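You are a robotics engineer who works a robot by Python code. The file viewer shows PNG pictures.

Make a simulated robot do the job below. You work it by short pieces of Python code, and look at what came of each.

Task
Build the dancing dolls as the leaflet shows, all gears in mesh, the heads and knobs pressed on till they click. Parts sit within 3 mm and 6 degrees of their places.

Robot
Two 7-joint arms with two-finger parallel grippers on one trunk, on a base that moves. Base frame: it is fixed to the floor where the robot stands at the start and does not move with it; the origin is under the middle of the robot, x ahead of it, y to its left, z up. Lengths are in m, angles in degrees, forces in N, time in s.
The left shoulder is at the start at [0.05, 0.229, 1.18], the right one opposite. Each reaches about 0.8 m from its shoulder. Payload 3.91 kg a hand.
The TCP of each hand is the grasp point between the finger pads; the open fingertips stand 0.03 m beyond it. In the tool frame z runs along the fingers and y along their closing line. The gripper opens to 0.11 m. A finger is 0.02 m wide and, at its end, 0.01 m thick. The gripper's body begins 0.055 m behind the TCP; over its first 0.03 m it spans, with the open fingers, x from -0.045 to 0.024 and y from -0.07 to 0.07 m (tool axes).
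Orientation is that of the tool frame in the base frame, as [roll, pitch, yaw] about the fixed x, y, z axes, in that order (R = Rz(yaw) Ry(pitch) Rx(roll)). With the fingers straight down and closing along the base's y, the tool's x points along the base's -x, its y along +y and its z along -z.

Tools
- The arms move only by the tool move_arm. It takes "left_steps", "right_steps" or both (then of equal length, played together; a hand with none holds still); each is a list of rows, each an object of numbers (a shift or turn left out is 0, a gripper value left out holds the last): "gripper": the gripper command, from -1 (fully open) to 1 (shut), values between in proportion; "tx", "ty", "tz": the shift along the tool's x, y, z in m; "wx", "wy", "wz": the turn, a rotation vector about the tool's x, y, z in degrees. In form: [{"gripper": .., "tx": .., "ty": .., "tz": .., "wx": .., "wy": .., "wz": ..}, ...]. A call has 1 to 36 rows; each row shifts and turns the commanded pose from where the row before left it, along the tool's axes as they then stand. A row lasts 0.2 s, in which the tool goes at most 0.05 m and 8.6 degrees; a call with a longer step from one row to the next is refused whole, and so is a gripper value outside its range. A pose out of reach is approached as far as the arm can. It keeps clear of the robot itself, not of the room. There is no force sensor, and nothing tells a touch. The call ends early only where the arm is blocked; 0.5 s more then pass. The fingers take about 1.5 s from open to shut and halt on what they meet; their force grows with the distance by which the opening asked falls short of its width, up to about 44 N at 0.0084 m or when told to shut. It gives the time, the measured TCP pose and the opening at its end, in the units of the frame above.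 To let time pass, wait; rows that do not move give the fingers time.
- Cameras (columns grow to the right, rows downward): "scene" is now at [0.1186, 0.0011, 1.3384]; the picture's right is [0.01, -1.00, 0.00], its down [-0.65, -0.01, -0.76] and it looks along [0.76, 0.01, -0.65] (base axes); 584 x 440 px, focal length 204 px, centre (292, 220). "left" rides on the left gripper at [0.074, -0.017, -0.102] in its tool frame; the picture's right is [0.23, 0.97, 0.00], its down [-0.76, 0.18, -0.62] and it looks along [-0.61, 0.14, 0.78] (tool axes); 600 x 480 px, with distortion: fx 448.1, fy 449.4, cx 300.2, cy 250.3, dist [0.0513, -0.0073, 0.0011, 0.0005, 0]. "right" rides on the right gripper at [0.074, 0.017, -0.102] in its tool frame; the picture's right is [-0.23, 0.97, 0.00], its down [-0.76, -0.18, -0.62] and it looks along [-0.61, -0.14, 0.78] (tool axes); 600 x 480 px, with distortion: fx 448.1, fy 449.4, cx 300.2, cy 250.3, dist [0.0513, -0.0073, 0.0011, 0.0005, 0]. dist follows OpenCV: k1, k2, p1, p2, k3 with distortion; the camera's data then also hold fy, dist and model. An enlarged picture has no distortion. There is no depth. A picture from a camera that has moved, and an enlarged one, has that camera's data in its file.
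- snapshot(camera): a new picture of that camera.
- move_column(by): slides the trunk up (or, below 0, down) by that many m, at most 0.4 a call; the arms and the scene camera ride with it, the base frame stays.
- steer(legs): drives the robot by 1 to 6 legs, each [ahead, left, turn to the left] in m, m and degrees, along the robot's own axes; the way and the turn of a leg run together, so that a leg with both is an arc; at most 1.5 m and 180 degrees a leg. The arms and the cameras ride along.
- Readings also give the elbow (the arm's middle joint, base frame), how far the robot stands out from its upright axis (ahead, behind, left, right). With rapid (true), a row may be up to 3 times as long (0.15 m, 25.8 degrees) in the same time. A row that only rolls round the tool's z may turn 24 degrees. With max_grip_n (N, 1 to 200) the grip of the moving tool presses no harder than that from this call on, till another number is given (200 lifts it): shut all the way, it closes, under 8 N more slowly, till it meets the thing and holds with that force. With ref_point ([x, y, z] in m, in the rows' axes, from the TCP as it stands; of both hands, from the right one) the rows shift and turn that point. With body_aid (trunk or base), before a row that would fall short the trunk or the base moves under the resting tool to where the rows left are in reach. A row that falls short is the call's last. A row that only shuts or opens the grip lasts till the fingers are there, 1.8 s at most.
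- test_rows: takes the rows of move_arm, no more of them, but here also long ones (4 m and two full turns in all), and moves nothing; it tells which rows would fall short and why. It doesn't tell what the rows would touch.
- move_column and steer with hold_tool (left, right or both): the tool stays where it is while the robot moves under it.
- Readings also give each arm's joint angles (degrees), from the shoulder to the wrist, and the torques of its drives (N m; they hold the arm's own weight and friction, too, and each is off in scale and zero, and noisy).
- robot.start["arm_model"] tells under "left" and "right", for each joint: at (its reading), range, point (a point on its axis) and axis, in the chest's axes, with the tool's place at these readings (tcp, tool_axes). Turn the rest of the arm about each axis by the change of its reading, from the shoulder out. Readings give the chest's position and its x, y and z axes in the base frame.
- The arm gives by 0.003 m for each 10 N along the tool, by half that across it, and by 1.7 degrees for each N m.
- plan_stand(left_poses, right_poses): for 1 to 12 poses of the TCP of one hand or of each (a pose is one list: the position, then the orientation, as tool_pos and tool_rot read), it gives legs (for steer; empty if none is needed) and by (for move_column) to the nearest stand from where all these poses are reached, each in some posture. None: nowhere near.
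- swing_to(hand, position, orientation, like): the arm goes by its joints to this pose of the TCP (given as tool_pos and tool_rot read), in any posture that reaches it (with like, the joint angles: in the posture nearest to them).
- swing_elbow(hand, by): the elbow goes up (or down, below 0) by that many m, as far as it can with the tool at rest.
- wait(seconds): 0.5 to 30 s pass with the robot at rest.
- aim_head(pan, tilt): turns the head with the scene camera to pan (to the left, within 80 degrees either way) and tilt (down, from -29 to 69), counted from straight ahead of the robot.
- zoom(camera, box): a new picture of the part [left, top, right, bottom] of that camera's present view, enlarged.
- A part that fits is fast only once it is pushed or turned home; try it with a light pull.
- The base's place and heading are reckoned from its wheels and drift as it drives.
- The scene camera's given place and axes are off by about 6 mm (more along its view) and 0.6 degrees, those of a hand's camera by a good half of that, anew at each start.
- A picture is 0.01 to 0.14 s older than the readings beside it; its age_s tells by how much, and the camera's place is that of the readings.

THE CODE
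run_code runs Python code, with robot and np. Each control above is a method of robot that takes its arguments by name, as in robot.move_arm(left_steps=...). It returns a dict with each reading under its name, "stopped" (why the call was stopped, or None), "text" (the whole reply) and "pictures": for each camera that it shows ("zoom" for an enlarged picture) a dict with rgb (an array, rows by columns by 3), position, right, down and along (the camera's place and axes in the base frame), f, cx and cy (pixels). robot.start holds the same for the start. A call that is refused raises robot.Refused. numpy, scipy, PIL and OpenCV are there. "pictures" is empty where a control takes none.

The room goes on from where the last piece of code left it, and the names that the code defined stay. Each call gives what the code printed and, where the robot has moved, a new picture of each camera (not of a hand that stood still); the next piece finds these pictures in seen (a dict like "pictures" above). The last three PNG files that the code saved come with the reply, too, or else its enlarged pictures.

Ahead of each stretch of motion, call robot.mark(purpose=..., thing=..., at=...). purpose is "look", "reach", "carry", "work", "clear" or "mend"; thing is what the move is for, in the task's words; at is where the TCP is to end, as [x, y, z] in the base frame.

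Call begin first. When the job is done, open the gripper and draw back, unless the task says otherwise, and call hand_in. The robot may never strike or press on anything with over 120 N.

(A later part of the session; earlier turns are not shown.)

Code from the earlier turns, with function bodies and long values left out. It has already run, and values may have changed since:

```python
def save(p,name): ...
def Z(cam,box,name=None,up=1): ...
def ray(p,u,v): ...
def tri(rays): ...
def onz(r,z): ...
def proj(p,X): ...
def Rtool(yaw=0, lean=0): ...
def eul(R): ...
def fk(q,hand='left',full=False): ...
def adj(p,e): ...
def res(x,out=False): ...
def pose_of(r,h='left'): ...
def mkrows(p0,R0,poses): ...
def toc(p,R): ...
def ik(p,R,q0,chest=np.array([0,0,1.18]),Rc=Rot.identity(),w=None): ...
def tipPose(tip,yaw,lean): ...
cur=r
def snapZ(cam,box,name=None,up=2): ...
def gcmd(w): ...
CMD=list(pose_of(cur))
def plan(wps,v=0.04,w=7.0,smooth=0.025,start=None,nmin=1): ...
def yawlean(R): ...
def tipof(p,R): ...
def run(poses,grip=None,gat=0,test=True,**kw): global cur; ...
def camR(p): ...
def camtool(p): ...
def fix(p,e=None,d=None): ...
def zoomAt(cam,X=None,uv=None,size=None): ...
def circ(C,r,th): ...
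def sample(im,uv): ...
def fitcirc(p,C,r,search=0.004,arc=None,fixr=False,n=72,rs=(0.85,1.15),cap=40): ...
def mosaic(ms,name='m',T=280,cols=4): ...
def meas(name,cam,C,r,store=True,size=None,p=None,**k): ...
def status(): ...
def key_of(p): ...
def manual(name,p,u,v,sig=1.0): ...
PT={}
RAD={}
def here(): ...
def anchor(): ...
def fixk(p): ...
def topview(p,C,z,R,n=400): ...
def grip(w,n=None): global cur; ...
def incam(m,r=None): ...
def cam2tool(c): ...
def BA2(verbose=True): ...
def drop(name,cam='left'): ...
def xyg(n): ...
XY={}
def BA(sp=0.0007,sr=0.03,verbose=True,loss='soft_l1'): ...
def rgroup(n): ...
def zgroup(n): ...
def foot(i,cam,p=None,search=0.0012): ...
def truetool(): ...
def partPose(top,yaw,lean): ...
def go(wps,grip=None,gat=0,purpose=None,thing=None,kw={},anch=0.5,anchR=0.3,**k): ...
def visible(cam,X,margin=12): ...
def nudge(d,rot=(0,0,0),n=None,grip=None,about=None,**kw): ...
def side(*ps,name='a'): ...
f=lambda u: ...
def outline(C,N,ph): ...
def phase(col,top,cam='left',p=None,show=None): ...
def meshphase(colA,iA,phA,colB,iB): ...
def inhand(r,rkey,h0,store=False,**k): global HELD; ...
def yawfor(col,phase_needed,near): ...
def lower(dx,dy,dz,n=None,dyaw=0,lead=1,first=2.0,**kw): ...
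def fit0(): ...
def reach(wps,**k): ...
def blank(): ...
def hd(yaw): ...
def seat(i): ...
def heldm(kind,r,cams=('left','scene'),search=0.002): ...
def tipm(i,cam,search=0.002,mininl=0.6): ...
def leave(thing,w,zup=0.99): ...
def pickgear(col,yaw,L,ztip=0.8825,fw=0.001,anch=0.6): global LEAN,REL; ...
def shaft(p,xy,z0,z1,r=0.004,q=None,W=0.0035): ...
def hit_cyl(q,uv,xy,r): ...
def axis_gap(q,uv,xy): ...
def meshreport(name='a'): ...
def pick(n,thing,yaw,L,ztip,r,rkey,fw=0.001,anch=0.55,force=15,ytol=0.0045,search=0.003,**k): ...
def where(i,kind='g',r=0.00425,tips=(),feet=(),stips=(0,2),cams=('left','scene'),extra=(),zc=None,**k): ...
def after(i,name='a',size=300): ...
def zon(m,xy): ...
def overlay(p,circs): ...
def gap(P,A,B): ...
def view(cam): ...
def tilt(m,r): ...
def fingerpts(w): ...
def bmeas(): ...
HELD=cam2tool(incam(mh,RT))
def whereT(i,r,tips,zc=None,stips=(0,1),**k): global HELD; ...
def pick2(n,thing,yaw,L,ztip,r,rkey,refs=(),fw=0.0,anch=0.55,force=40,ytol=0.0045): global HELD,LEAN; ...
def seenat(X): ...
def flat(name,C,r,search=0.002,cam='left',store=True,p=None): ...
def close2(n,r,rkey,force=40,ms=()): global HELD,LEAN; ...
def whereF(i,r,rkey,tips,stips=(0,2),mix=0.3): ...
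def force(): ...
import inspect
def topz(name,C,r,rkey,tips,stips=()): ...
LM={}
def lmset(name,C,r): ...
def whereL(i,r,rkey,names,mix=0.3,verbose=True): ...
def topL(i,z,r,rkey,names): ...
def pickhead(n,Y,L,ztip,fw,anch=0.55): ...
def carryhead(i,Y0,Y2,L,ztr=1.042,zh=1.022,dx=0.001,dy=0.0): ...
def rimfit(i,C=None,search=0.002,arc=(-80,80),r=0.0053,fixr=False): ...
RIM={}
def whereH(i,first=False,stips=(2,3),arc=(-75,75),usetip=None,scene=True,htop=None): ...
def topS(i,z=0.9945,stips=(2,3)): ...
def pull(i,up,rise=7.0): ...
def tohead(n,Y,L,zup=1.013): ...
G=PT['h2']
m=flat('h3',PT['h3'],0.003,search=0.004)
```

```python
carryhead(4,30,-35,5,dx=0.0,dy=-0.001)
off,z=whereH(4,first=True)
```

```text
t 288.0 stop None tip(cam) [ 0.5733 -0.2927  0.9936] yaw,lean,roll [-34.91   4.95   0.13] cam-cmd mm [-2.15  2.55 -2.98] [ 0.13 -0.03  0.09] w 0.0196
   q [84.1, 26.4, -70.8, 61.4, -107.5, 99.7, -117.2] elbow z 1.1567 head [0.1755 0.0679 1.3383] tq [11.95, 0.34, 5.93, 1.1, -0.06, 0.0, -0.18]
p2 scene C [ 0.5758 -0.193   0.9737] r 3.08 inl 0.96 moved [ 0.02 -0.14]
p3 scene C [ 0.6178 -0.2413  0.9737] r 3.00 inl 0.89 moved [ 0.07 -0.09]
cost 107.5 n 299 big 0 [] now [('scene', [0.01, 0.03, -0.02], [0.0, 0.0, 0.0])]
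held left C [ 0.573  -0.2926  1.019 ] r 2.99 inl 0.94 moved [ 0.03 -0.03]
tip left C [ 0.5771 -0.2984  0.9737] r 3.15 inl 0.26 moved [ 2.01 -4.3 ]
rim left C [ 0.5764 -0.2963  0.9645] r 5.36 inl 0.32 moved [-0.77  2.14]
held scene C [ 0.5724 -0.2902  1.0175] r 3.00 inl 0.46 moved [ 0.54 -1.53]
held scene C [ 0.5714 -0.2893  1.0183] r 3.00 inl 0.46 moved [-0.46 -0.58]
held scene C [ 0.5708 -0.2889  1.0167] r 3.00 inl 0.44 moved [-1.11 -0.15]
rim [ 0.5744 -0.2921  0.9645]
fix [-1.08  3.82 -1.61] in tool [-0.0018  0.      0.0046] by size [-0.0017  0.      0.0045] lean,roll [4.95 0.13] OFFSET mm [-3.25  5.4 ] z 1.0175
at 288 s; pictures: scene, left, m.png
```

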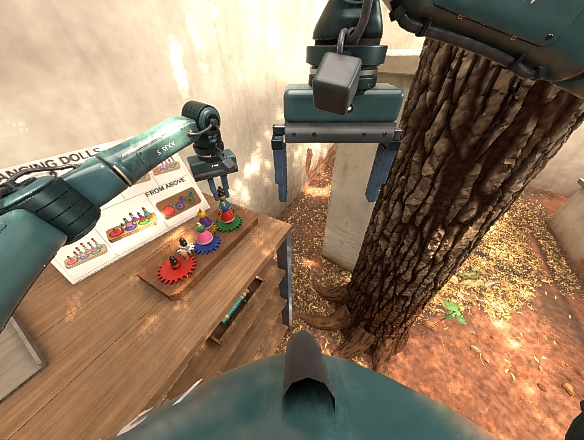

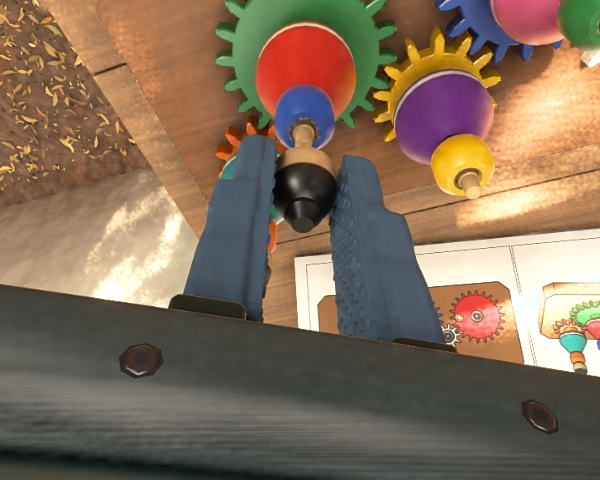

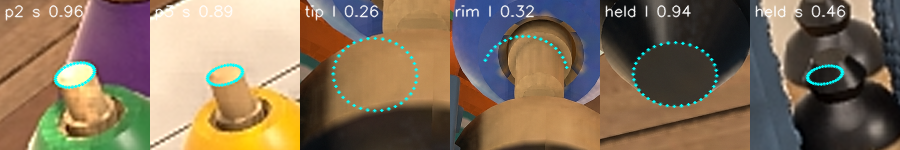

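```python
off,z=whereF(4,0.003,'bun',[3],stips=(2,3))
mr=meas('rim','left',seenat(np.r_[XY['p4'],0.9645]),0.00536,search=0.0012,store=False,arc=(-100,100),fixr=True,n=90)
p,R=truetool();o=cam2tool(np.zeros(3));O=p+R.apply(o);dr=R.apply(cam2tool(incam(mr,mr['r']))-o);RIM[4]=O+dr*(0.9645-O[2])/dr[2];print(RIM[4],XY['p4']);mosaic([mr],T=250,cols=1,name='b') if 'name' in inspect.signature(mosaic).parameters else None
```

```text
p3 left C [ 0.6173 -0.241   0.9737] r 2.98 inl 0.89 moved [-0.38  0.2 ]
p2 scene C [ 0.5758 -0.193   0.9737] r 3.08 inl 0.96 moved [ 0.02 -0.14]
p3 scene C [ 0.6178 -0.2412  0.9737] r 2.99 inl 0.89 moved [ 0.09 -0.06]
cost 107.8 n 300 big 0 [] now [('left', [0.15, -0.22, 0.24], [-0.0, -0.0, -0.0]), ('scene', [0.0, 0.03, -0.02], [0.0, 0.0, 0.0])]
held left C [ 0.573  -0.2925  1.019 ] r 2.99 inl 0.97 moved [ 0.08 -0.06]
in tool [-0.0018  0.      0.0046] by size [-0.0017  0.      0.0045] lean,roll [4.95 0.13] OFFSET mm [-2.    1.34] z 1.0193
rim left C [ 0.5747 -0.2934  0.9643] r 5.36 inl 0.96 moved [-0.27  0.45]
[ 0.5748 -0.2936  0.9645] [ 0.5751 -0.2941]
at 288 s; pictures: m.png, b.png
```

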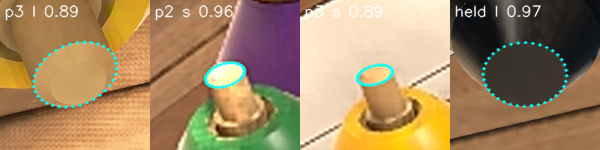

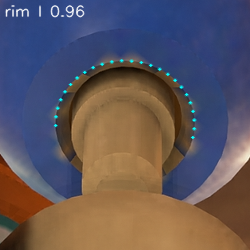

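```python
robot.mark(purpose='carry',thing='head',at=[float(XY['p4'][0]),float(XY['p4'][1]),1.008])
lower(0.5,0.2,-14.5)
off,z=whereF(4,0.003,'bun',[3],stips=(2,3))
```

```text
t 289.1 stop None tip(cam) [ 0.5733 -0.2957  0.9818] yaw,lean,roll [-34.81   5.09   0.15] cam-cmd mm [-2.68 -0.63 -0.26] [ 0.07 -0.16  0.19] w 0.0196
   q [83.0, 26.3, -71.3, 61.2, -107.9, 98.3, -117.2] elbow z 1.1517 head [0.1754 0.0679 1.3383] tq [12.12, 0.34, 5.91, 1.86, -0.07, 0.02, -0.12]
p3 left C [ 0.6183 -0.2425  0.9737] r 3.01 inl 0.92 moved [ 0.63 -1.34]
p2 scene C [ 0.5758 -0.193   0.9737] r 3.04 inl 0.94 moved [ 0.04 -0.06]
p3 scene C [ 0.6178 -0.2411  0.9737] r 2.99 inl 0.86 moved [0.07 0.08]
cost 110.0 n 303 big 0 [] now [('left', [-0.31, 1.29, -0.3], [0.01, 0.0, 0.01]), ('scene', [-0.01, -0.0, -0.01], [0.0, 0.0, -0.0])]
held left C [ 0.573  -0.2955  1.0072] r 3.00 inl 0.94 moved [0.04 0.01]
in tool [-0.0018  0.      0.0046] by size [-0.0017 -0.      0.0044] lean,roll [5.09 0.15] OFFSET mm [-2.53 -0.03] z 1.007
at 289 s; pictures: scene, left, m.png
```

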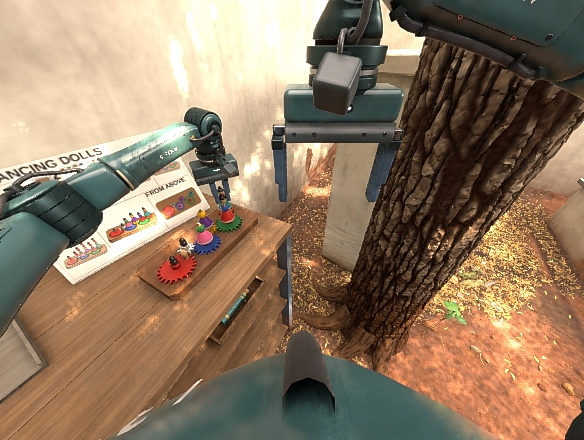

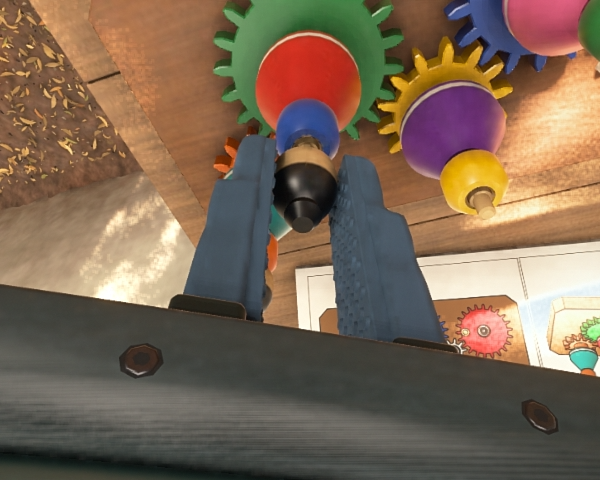

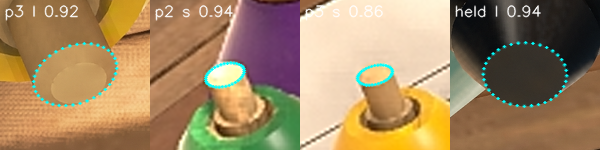

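```python
lower(1.4,0.0,-1.8)
off,z=whereF(4,0.003,'bun',[3],stips=(2,3));print(whereH(4,scene=False,stips=()))
```

```text
t 289.8 stop None tip(cam) [ 0.5742 -0.2945  0.9796] yaw,lean,roll [-34.75   4.92   0.02] cam-cmd mm [-3.1   0.66 -0.66] [0.07 0.05 0.25] w 0.0196
   q [82.9, 26.6, -71.3, 61.2, -107.8, 98.2, -117.4] elbow z 1.1499 head [0.1753 0.0679 1.3383] tq [12.05, -0.36, 5.79, 1.4, -0.09, 0.02, -0.12]
p3 left C [ 0.6161 -0.2422  0.9737] r 2.97 inl 0.93 moved [-1.58 -1.01]
p2 scene C [ 0.5758 -0.193   0.9737] r 3.06 inl 0.93 moved [ 0.03 -0.04]
p3 scene C [ 0.6178 -0.2412  0.9737] r 2.98 inl 0.88 moved [0.04 0.05]
cost 112.2 n 306 big 0 [] now [('left', [0.75, 0.81, 0.82], [0.0, -0.01, 0.0]), ('scene', [-0.01, -0.0, -0.0], [0.0, 0.0, -0.0])]
held left C [ 0.5739 -0.2942  1.005 ] r 2.99 inl 0.97 moved [0.04 0.01]
in tool [-0.0018  0.      0.0046] by size [-0.0017  0.      0.0045] lean,roll [4.92 0.03] OFFSET mm [-0.42  0.8 ] z 1.0059
held left C [ 0.5739 -0.2942  1.005 ] r 2.99 inl 0.97 moved [0.04 0.01]
rim left C [ 0.5736 -0.2947  0.9645] r 5.36 inl 0.97 moved [-1.26 -1.02]
fix [1.07 1.09 0.33] in tool [-0.0018  0.      0.0046] by size [-0.0017  0.      0.0045] lean,roll [4.92 0.02] OFFSET mm [-0.12  1.06] z 1.0054
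(array([-0.1159,  1.0617]), np.float64(1.0054163394796354))
at 290 s; pictures: scene, m.png
```

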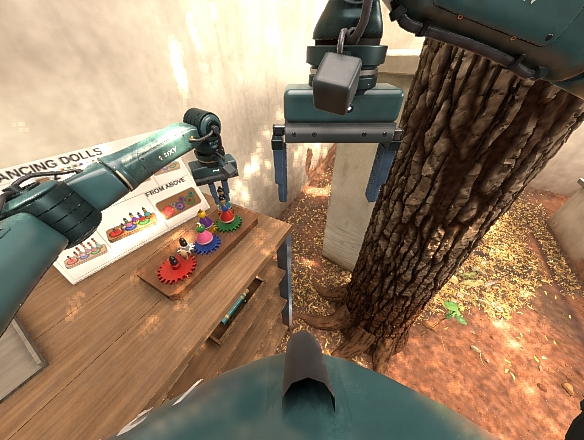

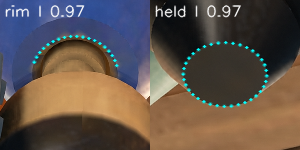

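```python
tq0=np.array(cur['left_joint torques'])
robot.mark(purpose='work',thing='head',at=[float(XY['p4'][0]),float(XY['p4'][1]),0.998])
lower(0.1,-0.6,-14.0,n=4,first=0.8);force()
off,z=whereF(4,0.003,'bun',[3],stips=(2,3))
if z<1.0 and np.linalg.norm(off)<1.3:
    nudge([0,0,-6.5],n=3);force();off,z=whereF(4,0.003,'bun',[3],stips=(2,3))
after(4)
```

```text
t 291.2 stop None tip(cam) [ 0.5753 -0.2935  0.9697] yaw,lean,roll [-34.76   5.25   0.01] cam-cmd mm [-2.27  2.3   3.42] [-0.14 -0.21  0.24] w 0.0196
   q [82.0, 26.6, -71.7, 61.3, -108.3, 97.0, -117.2] elbow z 1.1466 head [0.1752 0.0686 1.3384] tq [9.24, -1.13, 4.17, 1.32, 0.51, -0.15, -0.14]
hand pushes with about [-1.3 -0.3 -5.3] N
p3 left C [ 0.6174 -0.2408  0.9737] r 2.98 inl 0.94 moved [-0.34  0.49]
p2 scene C [ 0.5757 -0.193   0.9737] r 3.03 inl 0.93 moved [ 0.02 -0.05]
p3 scene C [ 0.6178 -0.2414  0.9737] r 3.11 inl 0.89 moved [ 0.08 -0.18]
cost 113.0 n 309 big 0 [] now [('left', [0.05, -0.51, 0.27], [-0.0, -0.0, -0.0]), ('scene', [0.01, 0.02, -0.02], [0.0, 0.0, 0.0])]
held left C [ 0.5746 -0.293   0.9951] r 3.02 inl 0.85 moved [ 0.05 -0.02]
in tool [-0.0013 -0.      0.0044] by size [-0.0007 -0.0002  0.0035] lean,roll [5.25 0.01] OFFSET mm [-0.61  0.71] z 0.9956
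t 291.9 stop None tip(cam) [ 0.575  -0.2937  0.969 ] yaw,lean,roll [-34.67   5.42  -0.12] cam-cmd mm [-2.6   2.2   9.23] [-0.34 -0.28  0.34] w 0.0196
   q [81.8, 26.7, -71.7, 61.3, -108.4, 96.5, -117.2] elbow z 1.1464 head [0.1742 0.0694 1.3387] tq [5.68, -0.68, 1.65, 0.88, 0.56, -0.31, -0.17]
   dq [-0.2  0.1  0.   0.  -0.1 -0.5  0. ]
hand pushes with about [ -0.5  -0.5 -12.2] N
p3 left C [ 0.6175 -0.2408  0.9737] r 2.99 inl 0.96 moved [-0.21  0.47]
p2 scene C [ 0.5757 -0.193   0.9737] r 3.05 inl 0.92 moved [ 0.02 -0.03]
p3 scene C [ 0.6177 -0.2414  0.9737] r 3.05 inl 0.83 moved [ 0.02 -0.13]
cost 113.4 n 312 big 0 [] now [('left', [0.1, -0.46, 0.1], [-0.0, -0.0, -0.0]), ('scene', [0.01, 0.02, -0.01], [0.0, 0.0, 0.0])]
held left C [ 0.5743 -0.2931  0.9944] r 3.02 inl 0.76 moved [ 0.05 -0.01]
in tool [-0.0013 -0.      0.0044] by size [-0.0007 -0.0002  0.0035] lean,roll [ 5.42 -0.12] OFFSET mm [-0.88  0.62] z 0.9947
top now [ 0.5745 -0.2933  0.9944]
at 292 s; pictures: scene, left, m.png, a.png
```

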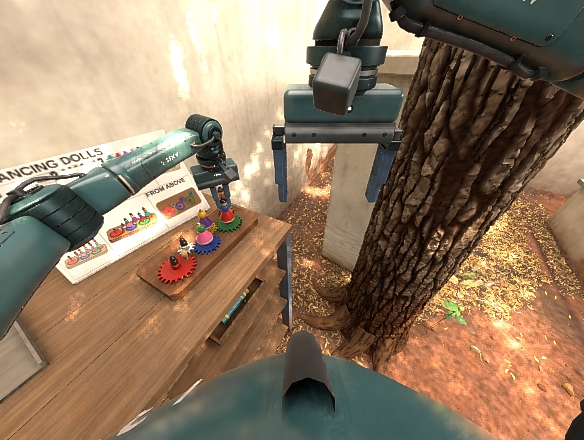

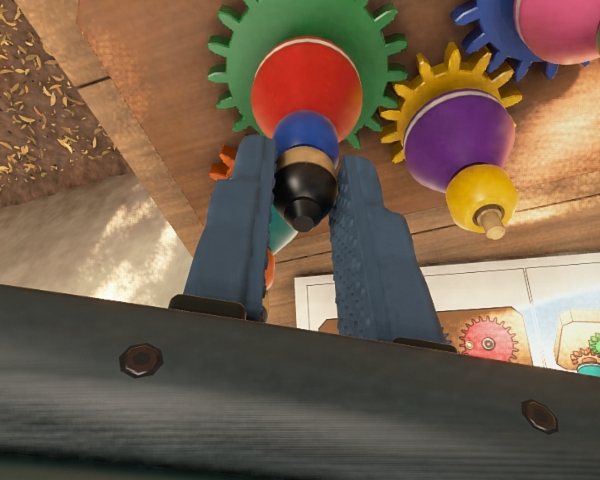

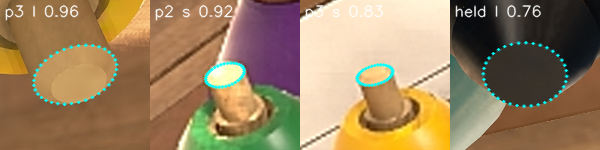

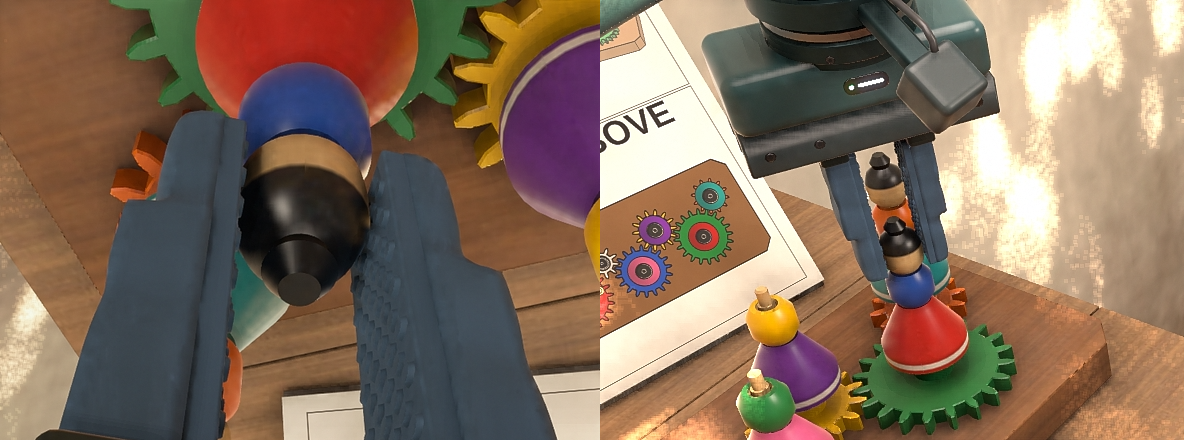

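```python
pull(4,9.0);topz('top',[*XY['p4'],0.9945],0.003,'bun',[3],(2,3));after(4)
```

```text
t 292.7 stop None tip(cam) [ 0.5762 -0.295   0.9694] yaw,lean,roll [-34.78   5.11   0.06] cam-cmd mm [-1.32  0.78  0.63] [-0.01 -0.13  0.22] w 0.0196
   q [81.9, 26.6, -71.7, 61.2, -108.2, 96.9, -117.3] elbow z 1.1471 head [0.175  0.0683 1.3382] tq [11.26, -0.42, 5.04, 1.07, 0.22, 0.1, -0.18]
   dq [ 0.1 -0.1  0.  -0.1  0.2  0.4 -0.1]
hand pushes with about [-0.1  0.4 -1.6] N
t 293.4 stop None tip(cam) [ 0.5744 -0.2956  0.9686] yaw,lean,roll [-34.78   5.24  -0.12] cam-cmd mm [-3.12  0.31 -0.24] [-0.24 -0.12  0.22] w 0.0202
   q [81.9, 26.7, -71.7, 61.5, -108.2, 96.7, -117.2] elbow z 1.146 head [0.1751 0.0682 1.3383] tq [10.67, 0.15, 5.24, 1.62, 0.0, -0.08, -0.11]
t 294.4 stop None tip(cam) [ 0.576  -0.2944  0.9737] yaw,lean,roll [-34.76   5.09  -0.03] cam-cmd mm [-1.42  1.41 -2.12] [-0.07 -0.06  0.24] w 0.0206
   q [82.4, 26.7, -71.6, 61.4, -107.9, 97.3, -117.3] elbow z 1.1472 head [0.1756 0.0675 1.3382] tq [14.3, 0.08, 7.31, 1.82, -0.22, 0.11, -0.14]
   dq [ 0.5  0.   0.1 -0.1  0.3  0.6 -0.1]
hand pushes with about [0.2 0.9 4.7] N
p3 left C [ 0.6187 -0.2413  0.9737] r 3.00 inl 0.88 moved [ 1.05 -0.03]
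p2 scene C [ 0.5757 -0.193   0.9737] r 3.06 inl 0.94 moved [ 0.03 -0.11]
p3 scene C [ 0.6177 -0.2413  0.9737] r 3.00 inl 0.88 moved [ 0.05 -0.09]
cost 114.1 n 315 big 0 [] now [('left', [-0.58, 0.11, -0.43], [0.0, 0.0, 0.0]), ('scene', [0.01, 0.03, -0.02], [0.0, 0.0, 0.0])]
top left C [ 0.5758 -0.2941  0.9949] r 3.00 inl 0.94 moved [ 0.   -0.01]
top on the peg axis [ 0.5752 -0.294   0.9946] by size [ 0.5749 -0.2939  0.9949] in tool [-0.0012  0.      0.0083] tip [ 0.5755 -0.2943  0.9732]
top now [ 0.5757 -0.2941  0.9991]
at 294 s; pictures: scene, left, m.png, a.png
```

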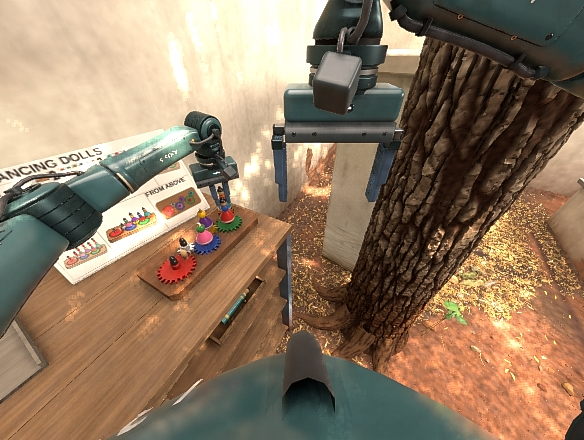

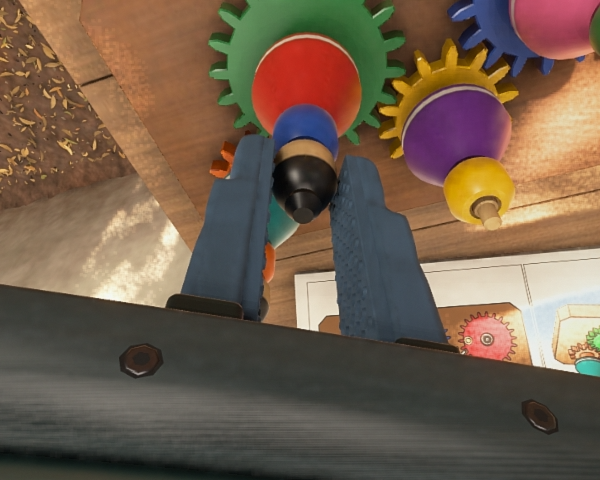

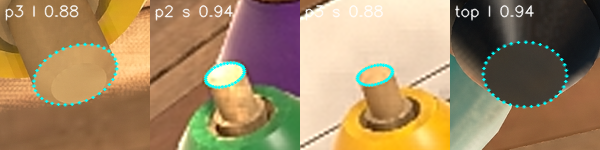

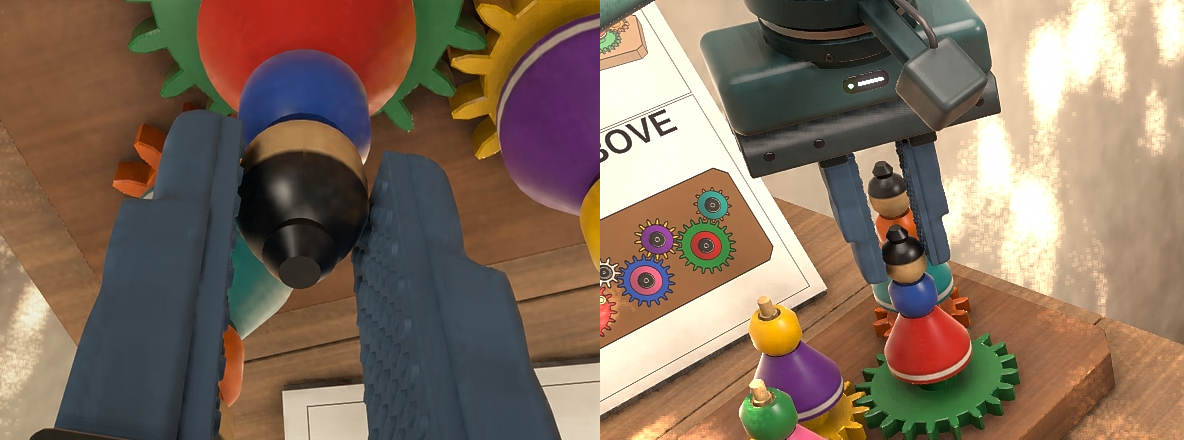

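```python
tohead('h3',25,5)
```

```text
t 295.3 stop None tip(cam) [ 0.5762 -0.2948  0.976 ] yaw,lean,roll [-34.82   5.02  -0.08] cam-cmd mm [-1.2   1.01  0.16] [-0.08  0.03  0.18] w 0.0324
   q [82.6, 26.6, -71.6, 61.1, -107.9, 97.4, -117.4] elbow z 1.1507 head [0.1753 0.068  1.3383] tq [11.94, -0.3, 5.8, 1.13, -0.07, 0.0, -0.17]
t 299.9 stop None tip(cam) [0.8794 0.4653 0.9233] yaw,lean,roll [24.98  4.95 -0.28] cam-cmd mm [-0.5  -1.17  1.3 ] [-0.28 -0.08 -0.02] w 0.0324
   q [81.9, 117.3, -98.4, 55.2, -80.0, 74.8, -152.3] elbow z 1.1962 head [0.1753 0.0679 1.3386] tq [-1.41, 1.72, 5.65, -1.45, -0.09, -0.03, -0.12]
h3 left C [0.8807 0.4662 0.8957] r 2.98 inl 0.97 moved [0.06 0.04]
cost 114.8 n 316 big 0 [] now [('left', [-0.65, 0.34, -0.06], [0.0, 0.0, 0.0])]
[0.88   0.4665 0.8957]
in tool [0.0009 0.0005 0.0576] tip [0.8788 0.4656 0.9232]
at 300 s; pictures: scene, left, m.png
```

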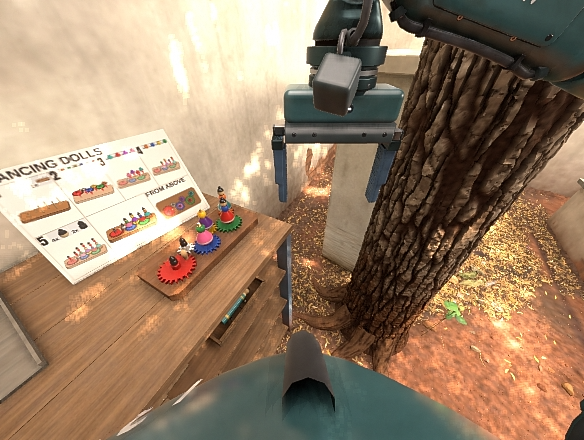

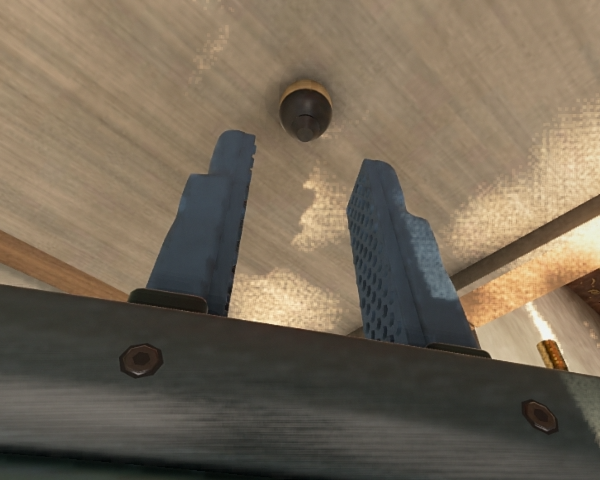

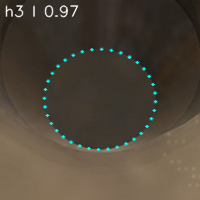

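```python
pickhead('h3',25,5,0.8700,0.0003,anch=0.45)
w_=cur['left_opening'] if 'left_opening' in cur else None;print(w_)
assert abs(HELD[1])<0.001 and abs(HELD[2]-0.0045)<0.0025
carryhead(3,25,-33,5,ztr=1.046,zh=1.028,dx=0.001,dy=-0.001)
print([(j,visible('left',PT['p%d'%j]),visible('left',[*XY['p%d'%j],0.9946])) for j in (2,3,4,5)])
off,z=whereH(3,first=True,stips=(2,3))
```

```text
t 301.1 stop None tip(cam) [0.8805 0.4669 0.8689] yaw,lean,roll [25.02  5.07  0.27] cam-cmd mm [ 0.32  0.04 -1.06] [0.28 0.05 0.02] w 0.0324
   q [87.6, 113.9, -112.3, 51.1, -76.0, 67.4, -153.9] elbow z 1.1756 head [0.1753 0.068  1.3386] tq [-0.84, 0.26, 5.38, -2.16, 0.01, 0.0, -0.16]
h3 left C [0.8802 0.4663 0.8957] r 3.00 inl 0.92 moved [0.04 0.01]
cost 115.0 n 317 big 0 [] now [('left', [-0.12, 0.3, -0.13], [0.0, 0.0, 0.0])]
[-0.0017 -0.0003  0.0032] [0.8804 0.4672 0.8688]
before [-0.0017 -0.0003  0.0032] tip [0.8804 0.4672 0.8688]
t 301.9 stop None tip(cam) [0.8807 0.4666 0.8691] yaw,lean,roll [25.01  5.09  0.25] cam-cmd mm [ 0.47 -0.2  -0.94] [0.26 0.02 0.01] w 0.0198
   q [87.7, 113.9, -112.3, 51.1, -76.0, 67.4, -153.9] elbow z 1.1756 head [0.1753 0.0679 1.3386] tq [-0.72, 0.31, 5.12, -2.28, 0.0, 0.05, -0.15]
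held left C [0.88   0.4663 0.8959] r 2.99 inl 0.93 moved [ 0.   -0.01]
in hand by size [-0.0015  0.0001  0.003 ] by height [-0.0016  0.0001  0.0032]
None
t 306.3 stop None tip(cam) [ 0.6186 -0.2415  1.0002] yaw,lean,roll [-33.1    4.64   0.28] cam-cmd mm [-0.6   1.04 -0.85] [ 0.43  0.15 -0.1 ] w 0.0198
   q [81.9, 37.4, -68.1, 71.1, -106.4, 101.9, -117.3] elbow z 1.1529 head [0.1754 0.0678 1.3401] tq [11.22, 0.53, 6.48, 1.75, -0.02, 0.0, -0.13]
[(2, False, False), (3, np.True_, np.True_), (4, np.True_, np.True_), (5, np.True_, np.True_)]
p2 scene C [ 0.5757 -0.193   0.9737] r 3.04 inl 0.96 moved [ 0.02 -0.08]
p3 scene C [ 0.6178 -0.2413  0.9737] r 3.01 inl 0.88 moved [ 0.07 -0.05]
cost 115.0 n 319 big 0 [] now [('scene', [0.0, 0.02, -0.01], [0.0, 0.0, 0.0])]
held left C [ 0.6181 -0.2412  1.0271] r 2.98 inl 0.92 moved [-0.08  0.01]
tip left C [ 0.6184 -0.2405  0.9737] r 2.99 inl 0.83 moved [0.75 0.76]
rim left C [ 0.6185 -0.2405  0.9645] r 5.36 inl 1.00 moved [ 0.04 -0.04]
held scene C [ 0.6175 -0.242   1.0269] r 3.00 inl 0.86 moved [ 0.03 -0.07]
held scene C [ 0.6164 -0.2413  1.0277] r 3.00 inl 0.89 moved [-1.11  0.71]
held scene C [ 0.6187 -0.2429  1.0261] r 3.00 inl 0.86 moved [ 1.17 -0.9 ]
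rim [ 0.6177 -0.2413  0.9645]
fix [-0.67 -0.78 -0.14] in tool [-0.0017  0.0001  0.0032] by size [-0.0018  0.0002  0.0034] lean,roll [4.64 0.28] OFFSET mm [-0.22 -0.75] z 1.0269
at 306 s; pictures: scene, left, a.png, m.png
```

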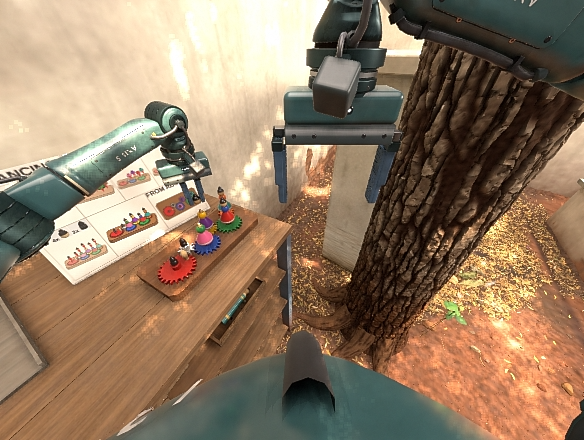

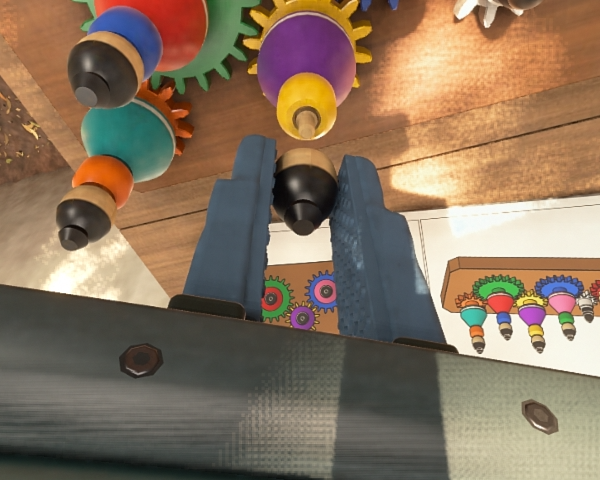

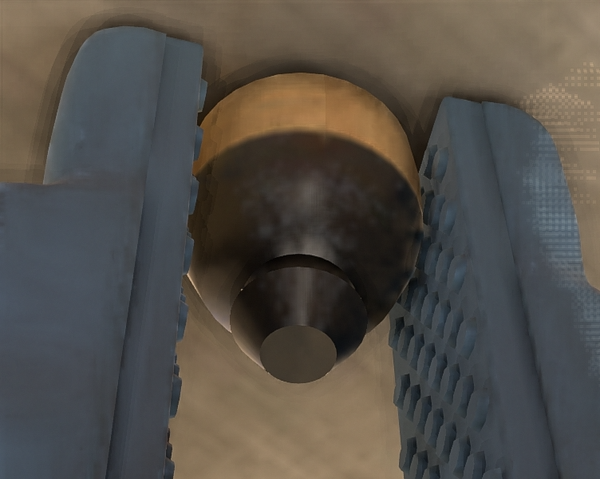

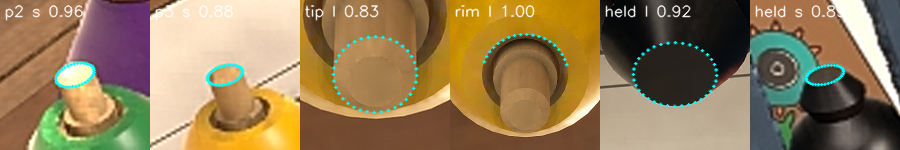

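```python
robot.mark(purpose='carry',thing='head',at=[float(XY['p3'][0]),float(XY['p3'][1]),1.008])
lower(0.0,0.7,-21.6)
off,z=whereH(3,stips=(2,))
```

```text
t 307.6 stop None tip(cam) [ 0.6175 -0.2413  0.9786] yaw,lean,roll [-33.02   4.82   0.28] cam-cmd mm [-1.72  0.58 -0.9 ] [ 0.33 -0.   -0.02] w 0.0198
   q [79.8, 37.8, -68.7, 71.9, -107.0, 99.6, -116.8] elbow z 1.1428 head [0.1753 0.0679 1.3401] tq [11.18, 0.12, 6.48, 1.71, -0.06, 0.03, -0.14]
p2 scene C [ 0.5757 -0.1929  0.9737] r 3.06 inl 0.96 moved [-0.03  0.02]
cost 115.2 n 320 big 0 [] now [('scene', [0.01, -0.0, 0.01], [-0.0, -0.0, -0.0])]
held left C [ 0.617  -0.2409  1.0055] r 2.98 inl 0.99 moved [0.05 0.01]
rim left C [ 0.6182 -0.2411  0.9645] r 5.36 inl 1.00 moved [0.46 0.13]
held scene C [ 0.6167 -0.2413  1.0053] r 3.00 inl 0.88 moved [ 0.05 -0.18]
held scene C [ 0.6156 -0.2405  1.0061] r 3.00 inl 0.89 moved [-1.01  0.59]
held scene C [ 0.6178 -0.242   1.0045] r 3.00 inl 0.88 moved [ 1.11 -0.94]
fix [-0.44 -0.14 -0.04] in tool [-0.0017  0.0001  0.0032] by size [-0.0018  0.0002  0.0033] lean,roll [4.82 0.28] OFFSET mm [-1.11  0.13] z 1.0054
at 308 s; pictures: scene, left, m.png
```

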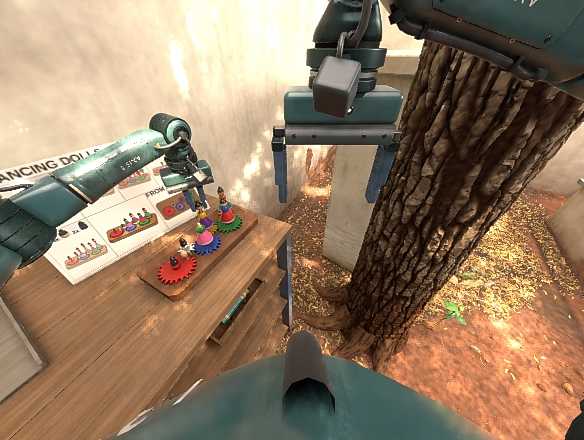

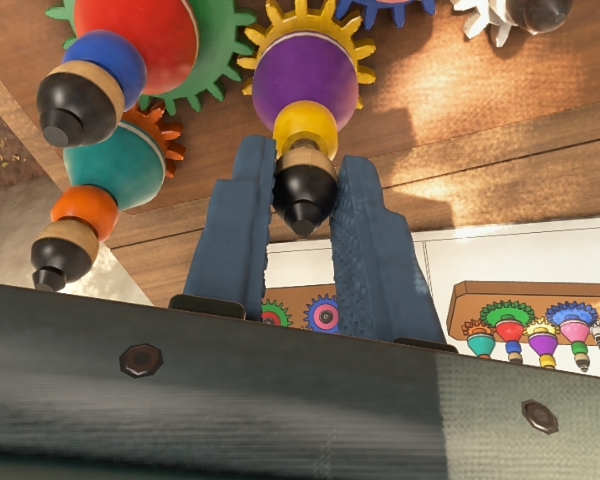

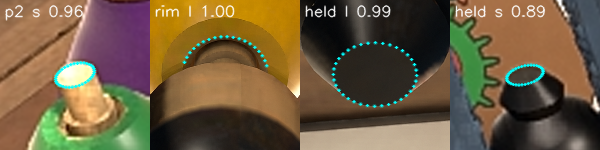

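```python
LM['t4']=(np.r_[XY['p4'],0.9946],0.003);print(whereL(3,0.003,'bun',['t4']))
tq0=np.array(cur['left_joint torques'])
robot.mark(purpose='work',thing='head',at=[float(XY['p3'][0]),float(XY['p3'][1]),0.998])
lower(0.7,-0.1,-14.0,n=4,first=0.6);force()
off,z=whereL(3,0.003,'bun',['t4'])
if z<1.0 and np.linalg.norm(off)<1.5:
    nudge([0,0,-6.0],n=3);force();off,z=whereL(3,0.003,'bun',['t4'])
after(3)
```

```text
t4 left C [ 0.5754 -0.294   0.9946] r 3.00 inl 0.92 moved [ 0.   -0.01]
camera fix mm [[-0.3, -0.22, -0.05]]
held left C [ 0.617  -0.2409  1.0055] r 2.98 inl 0.99 moved [0.05 0.01]
in tool [-0.0017  0.0001  0.0032] by size [-0.0018  0.0002  0.0034] lean,roll [4.82 0.28] OFFSET mm [-0.97  0.05] z 1.0054
(array([-0.9679,  0.0507]), np.float64(1.005381290738718))
t 309.0 stop None tip(cam) [ 0.618  -0.2417  0.9688] yaw,lean,roll [-33.17   5.15  -0.24] cam-cmd mm [-1.9   0.57  3.33] [-0.28  0.   -0.17] w 0.0198
   q [78.6, 38.4, -68.9, 72.4, -107.5, 97.9, -116.9] elbow z 1.1392 head [0.1747 0.068  1.3402] tq [8.13, 1.03, 3.64, 0.34, 0.11, 0.57, -0.15]
hand pushes with about [ 1.5  1.6 -6.3] N
t4 left C [ 0.5747 -0.2944  0.9946] r 3.01 inl 0.89 moved [ 0.03 -0.03]
camera fix mm [[0.45, 0.0, -0.33]]
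held left C [ 0.6174 -0.241   0.9957] r 2.99 inl 0.94 moved [ 0.06 -0.01]
in tool [-0.0015  0.0001  0.0031] by size [-0.0014  0.0001  0.0029] lean,roll [ 5.15 -0.24] OFFSET mm [0.15 0.21] z 0.9954
t 309.7 stop None tip(cam) [ 0.6194 -0.2419  0.9674] yaw,lean,roll [-33.02   5.38  -0.24] cam-cmd mm [-0.61  0.47  7.95] [-0.41 -0.18 -0.02] w 0.0198
   q [78.5, 38.2, -69.0, 72.1, -107.7, 97.7, -116.9] elbow z 1.1375 head [0.1741 0.0692 1.3405] tq [5.59, -0.12, 1.42, -0.04, 0.25, -0.09, -0.16]
   dq [-0.1 -0.2 -0.1 -0.3 -0.2 -0.2  0. ]
hand pushes with about [  1.3  -1.6 -13. ] N
t4 left C [ 0.576  -0.2943  0.9946] r 3.00 inl 0.89 moved [-0.03  0.07]
camera fix mm [[-0.95, 0.07, -0.08]]
held left C [ 0.6187 -0.2411  0.9944] r 3.00 inl 0.93 moved [ 0.06 -0.  ]
in tool [-0.0014  0.0001  0.003 ] by size [-0.0012  0.0001  0.0027] lean,roll [ 5.38 -0.24] OFFSET mm [0.01 0.21] z 0.9944
top now [ 0.6188 -0.2412  0.9944]
at 310 s; pictures: scene, left, m.png, a.png
```

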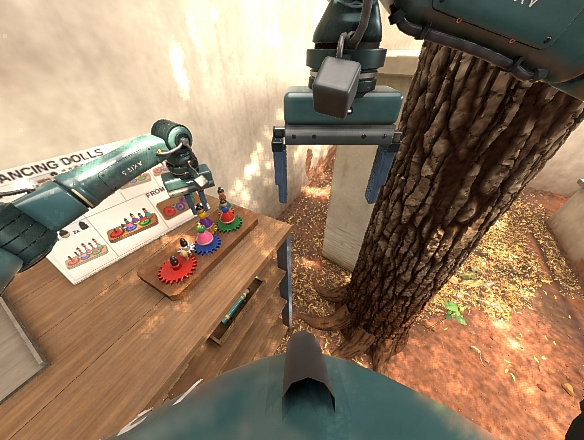

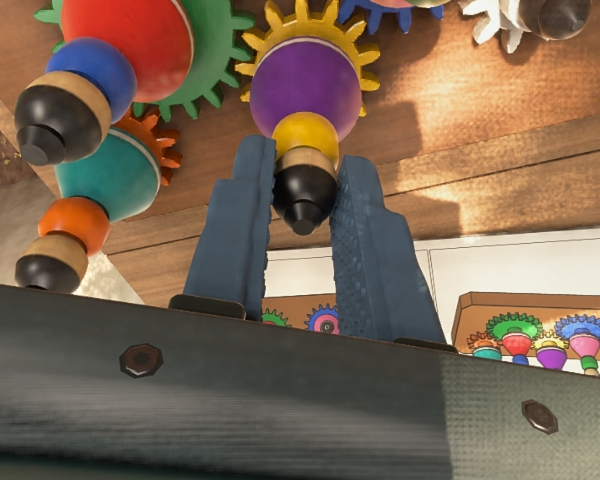

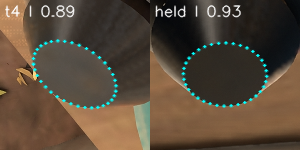

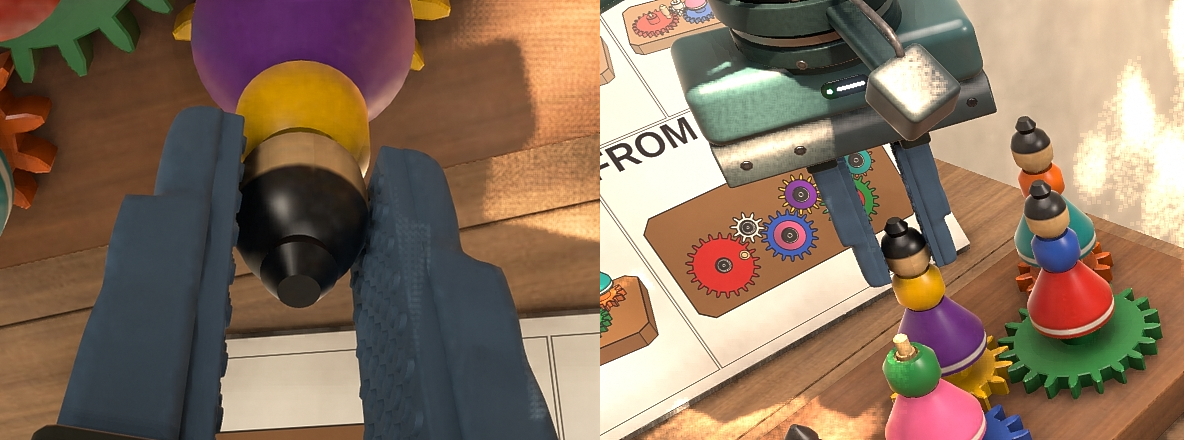

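```python
pull(3,8.5);topL(3,0.9945,0.003,'bun',['t4']);after(3)
```

```text
t 310.6 stop None tip(cam) [ 0.6187 -0.2413  0.9669] yaw,lean,roll [-33.05   5.09  -0.05] cam-cmd mm [-1.25  0.85 -1.11] [-0.09 -0.05 -0.05] w 0.0198
   q [78.7, 38.3, -69.0, 72.3, -107.5, 98.0, -116.8] elbow z 1.14 head [0.1753 0.0676 1.3399] tq [11.04, 0.56, 5.71, 1.13, 0.29, 0.75, -0.15]
   dq [0.2 0.1 0.  0.2 0.2 0.3 0.1]
hand pushes with about [-0.   2.5  0.1] N
t 311.2 stop None tip(cam) [ 0.6186 -0.2412  0.9669] yaw,lean,roll [-33.     5.01  -0.03] cam-cmd mm [-1.32  0.91 -1.11] [-0.03  0.01 -0.  ] w 0.0206
   q [78.7, 38.2, -69.0, 72.3, -107.4, 98.0, -116.8] elbow z 1.14 head [0.1753 0.0677 1.3401] tq [10.95, 0.62, 5.49, 1.4, 0.28, 0.67, -0.17]
t 312.3 stop None tip(cam) [ 0.6184 -0.2416  0.9734] yaw,lean,roll [-33.21   5.05  -0.3 ] cam-cmd mm [-1.51  0.72 -1.53] [-0.28  0.12 -0.21] w 0.0206
   q [79.1, 38.4, -68.8, 72.5, -107.1, 98.4, -116.9] elbow z 1.1426 head [0.1753 0.0674 1.3401] tq [12.25, 1.08, 6.86, 0.84, -0.27, 0.58, -0.15]
   dq [ 0.4  0.2  0.2  0.2  0.3  0.4 -0.1]
hand pushes with about [1.7 1.2 2. ] N
t4 left C [ 0.5752 -0.2946  0.9946] r 3.02 inl 0.92 moved [ 0.03 -0.01]
top left C [ 0.6181 -0.2409  0.995 ] r 3.00 inl 0.88 moved [-0.09  0.  ]
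top on the peg axis [ 0.6179 -0.2407  0.9949] by size [ 0.618  -0.2408  0.9947] in tool [-0.0012  0.0003  0.0082] tip [ 0.6184 -0.2415  0.9729]
top now [ 0.6179 -0.2409  1.0004]
at 312 s; pictures: scene, left, m.png, a.png
```

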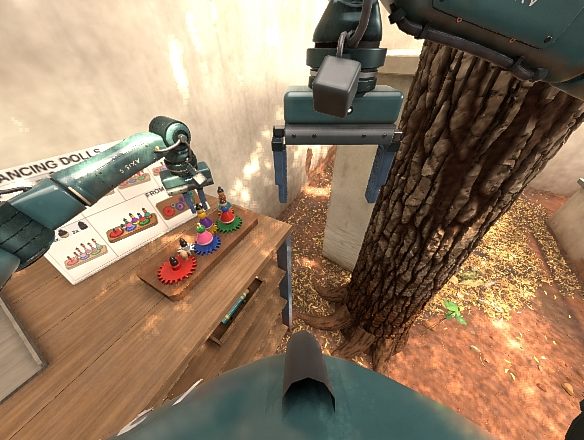

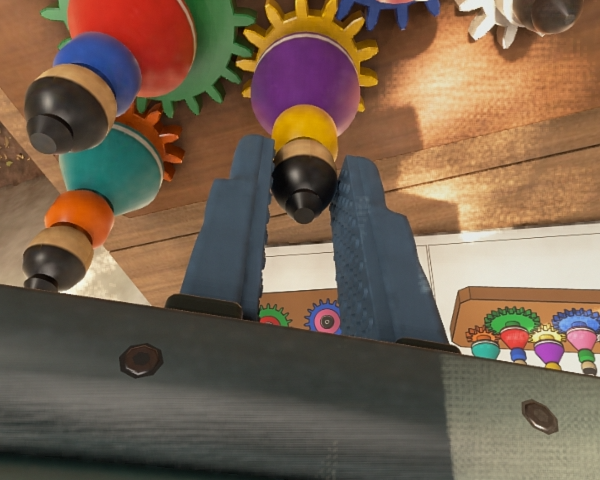

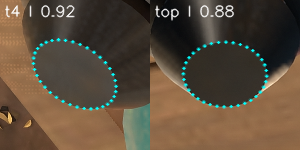

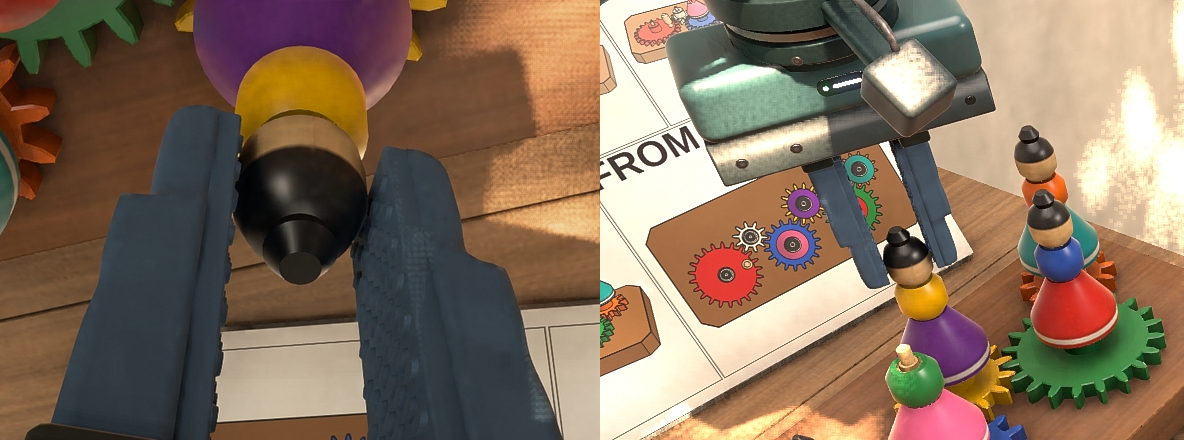

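```python
tohead('h4',15,3)
```

```text
t 312.9 stop None tip(cam) [ 0.6194 -0.241   0.975 ] yaw,lean,roll [-33.11   4.6   -0.15] cam-cmd mm [-0.26  1.06  0.06] [ 0.09  0.42 -0.11] w 0.0328
   q [79.4, 38.2, -68.8, 71.7, -106.9, 98.9, -117.4] elbow z 1.1395 head [0.1754 0.068  1.3402] tq [11.49, 0.05, 6.2, 1.44, -0.08, 0.11, -0.12]
t 316.8 stop None tip(cam) [0.743  0.3453 0.9217] yaw,lean,roll [14.79  2.92 -0.18] cam-cmd mm [-0.78  1.25 -0.31] [-0.19  0.03 -0.21] w 0.0328
   q [75.5, 134.6, -94.7, 106.6, -86.7, 70.8, -128.0] elbow z 1.2278 head [0.1752 0.0679 1.3387] tq [-1.64, 2.34, 6.7, -1.07, -0.08, 0.0, -0.15]
h4 left C [0.744  0.3441 0.8957] r 2.99 inl 0.99 moved [-0.01  0.01]
cost 115.2 n 321 big 0 [] now [('left', [-0.12, 0.06, -0.07], [0.0, 0.0, 0.0])]
[0.7438 0.3442 0.8957]
in tool [ 0.0007 -0.0013  0.0559] tip [0.7429 0.3454 0.9216]
at 317 s; pictures: scene, left, m.png
```

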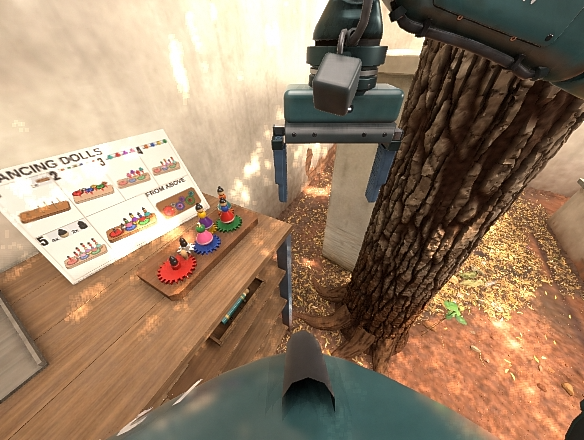

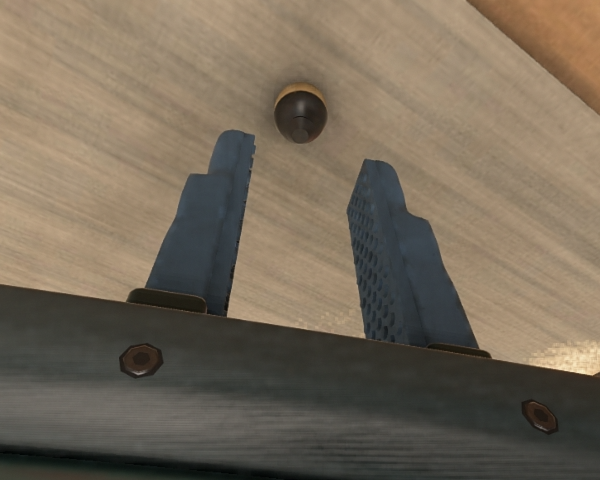

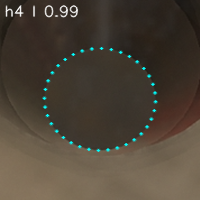

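```python
pickhead('h4',15,3,0.8700,0.0003,anch=0.45)
assert abs(HELD[1])<0.001 and abs(HELD[2]-0.0045)<0.0025
carryhead(2,15,-20,3,ztr=1.047,zh=1.031,dx=0.0015,dy=-0.001)
print([(j,visible('left',[*XY['p%d'%j],0.9946])) for j in (2,3,4,5)])
off,z=whereH(2,first=True,stips=(2,))
```

```text
t 318.3 stop None tip(cam) [0.7457 0.3439 0.8706] yaw,lean,roll [15.26  2.96 -0.27] cam-cmd mm [ 1.63 -0.27  0.61] [-0.28 -0.03  0.26] w 0.0328
   q [77.3, 131.0, -104.0, 104.3, -89.9, 63.3, -126.3] elbow z 1.2154 head [0.1753 0.0679 1.3381] tq [-1.62, 1.43, 6.61, -0.71, 0.03, 0.13, -0.12]
h4 left C [0.7448 0.3436 0.8957] r 2.99 inl 0.96 moved [0.03 0.01]
cost 116.3 n 322 big 0 [] now [('left', [-0.79, 0.61, -0.21], [0.0, 0.0, 0.0])]
[-0.0001 -0.0002  0.0046] [0.745  0.3445 0.8704]
before [-0.0001 -0.0002  0.0046] tip [0.745  0.3445 0.8704]
t 318.8 stop None tip(cam) [0.7457 0.3438 0.8705] yaw,lean,roll [15.27  2.95 -0.26] cam-cmd mm [ 1.61 -0.34  0.51] [-0.26 -0.02  0.27] w 0.0194
   q [77.3, 131.0, -104.0, 104.3, -89.9, 63.3, -126.3] elbow z 1.2153 head [0.1753 0.0679 1.3381] tq [-1.36, 1.58, 6.57, -0.67, 0.02, 0.09, -0.15]
held left C [0.7446 0.3437 0.8958] r 2.99 inl 0.96 moved [0.03 0.04]
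in hand by size [-0.0002  0.0001  0.0046] by height [-0.0002  0.0001  0.0046]
t 322.4 stop None tip(cam) [ 0.5768 -0.1937  1.0036] yaw,lean,roll [-20.02   2.79   0.31] cam-cmd mm [-1.31  0.52 -2.1 ] [ 0.36  0.09 -0.02] w 0.0194
   q [85.8, 45.2, -75.1, 88.2, -96.4, 101.9, -92.7] elbow z 1.1661 head [0.1754 0.0679 1.3351] tq [10.19, 0.19, 7.33, 0.68, 0.0, 0.04, -0.13]
[(2, np.True_), (3, np.True_), (4, np.True_), (5, False)]
p2 scene C [ 0.5755 -0.1929  0.9737] r 3.01 inl 0.93 moved [-0.18  0.03]
cost 116.4 n 323 big 0 [] now [('scene', [0.04, 0.01, 0.03], [-0.0, -0.0, 0.0])]
held left C [ 0.5759 -0.1934  1.0289] r 2.99 inl 0.97 moved [0.05 0.06]
tip left C [ 0.576  -0.1931  0.9737] r 2.99 inl 0.88 moved [ 0.3  -0.14]
rim left C [ 0.5759 -0.1927  0.9645] r 5.36 inl 1.00 moved [-0.07  0.32]
held scene C [ 0.576  -0.1936  1.0288] r 3.00 inl 0.89 moved [ 0.37 -0.32]
held scene C [ 0.575  -0.1929  1.0296] r 3.00 inl 0.86 moved [-0.7  0.4]
held scene C [ 0.5771 -0.1943  1.028 ] r 3.00 inl 0.89 moved [ 1.41 -1.02]
rim [ 0.5756 -0.1926  0.9645]
fix [-0.39  0.15  0.21] in tool [-0.0003  0.0001  0.0047] by size [-0.0003  0.0001  0.0047] lean,roll [2.79 0.31] OFFSET mm [-0.19 -0.31] z 1.0291
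at 322 s; pictures: scene, left, a.png, m.png
```

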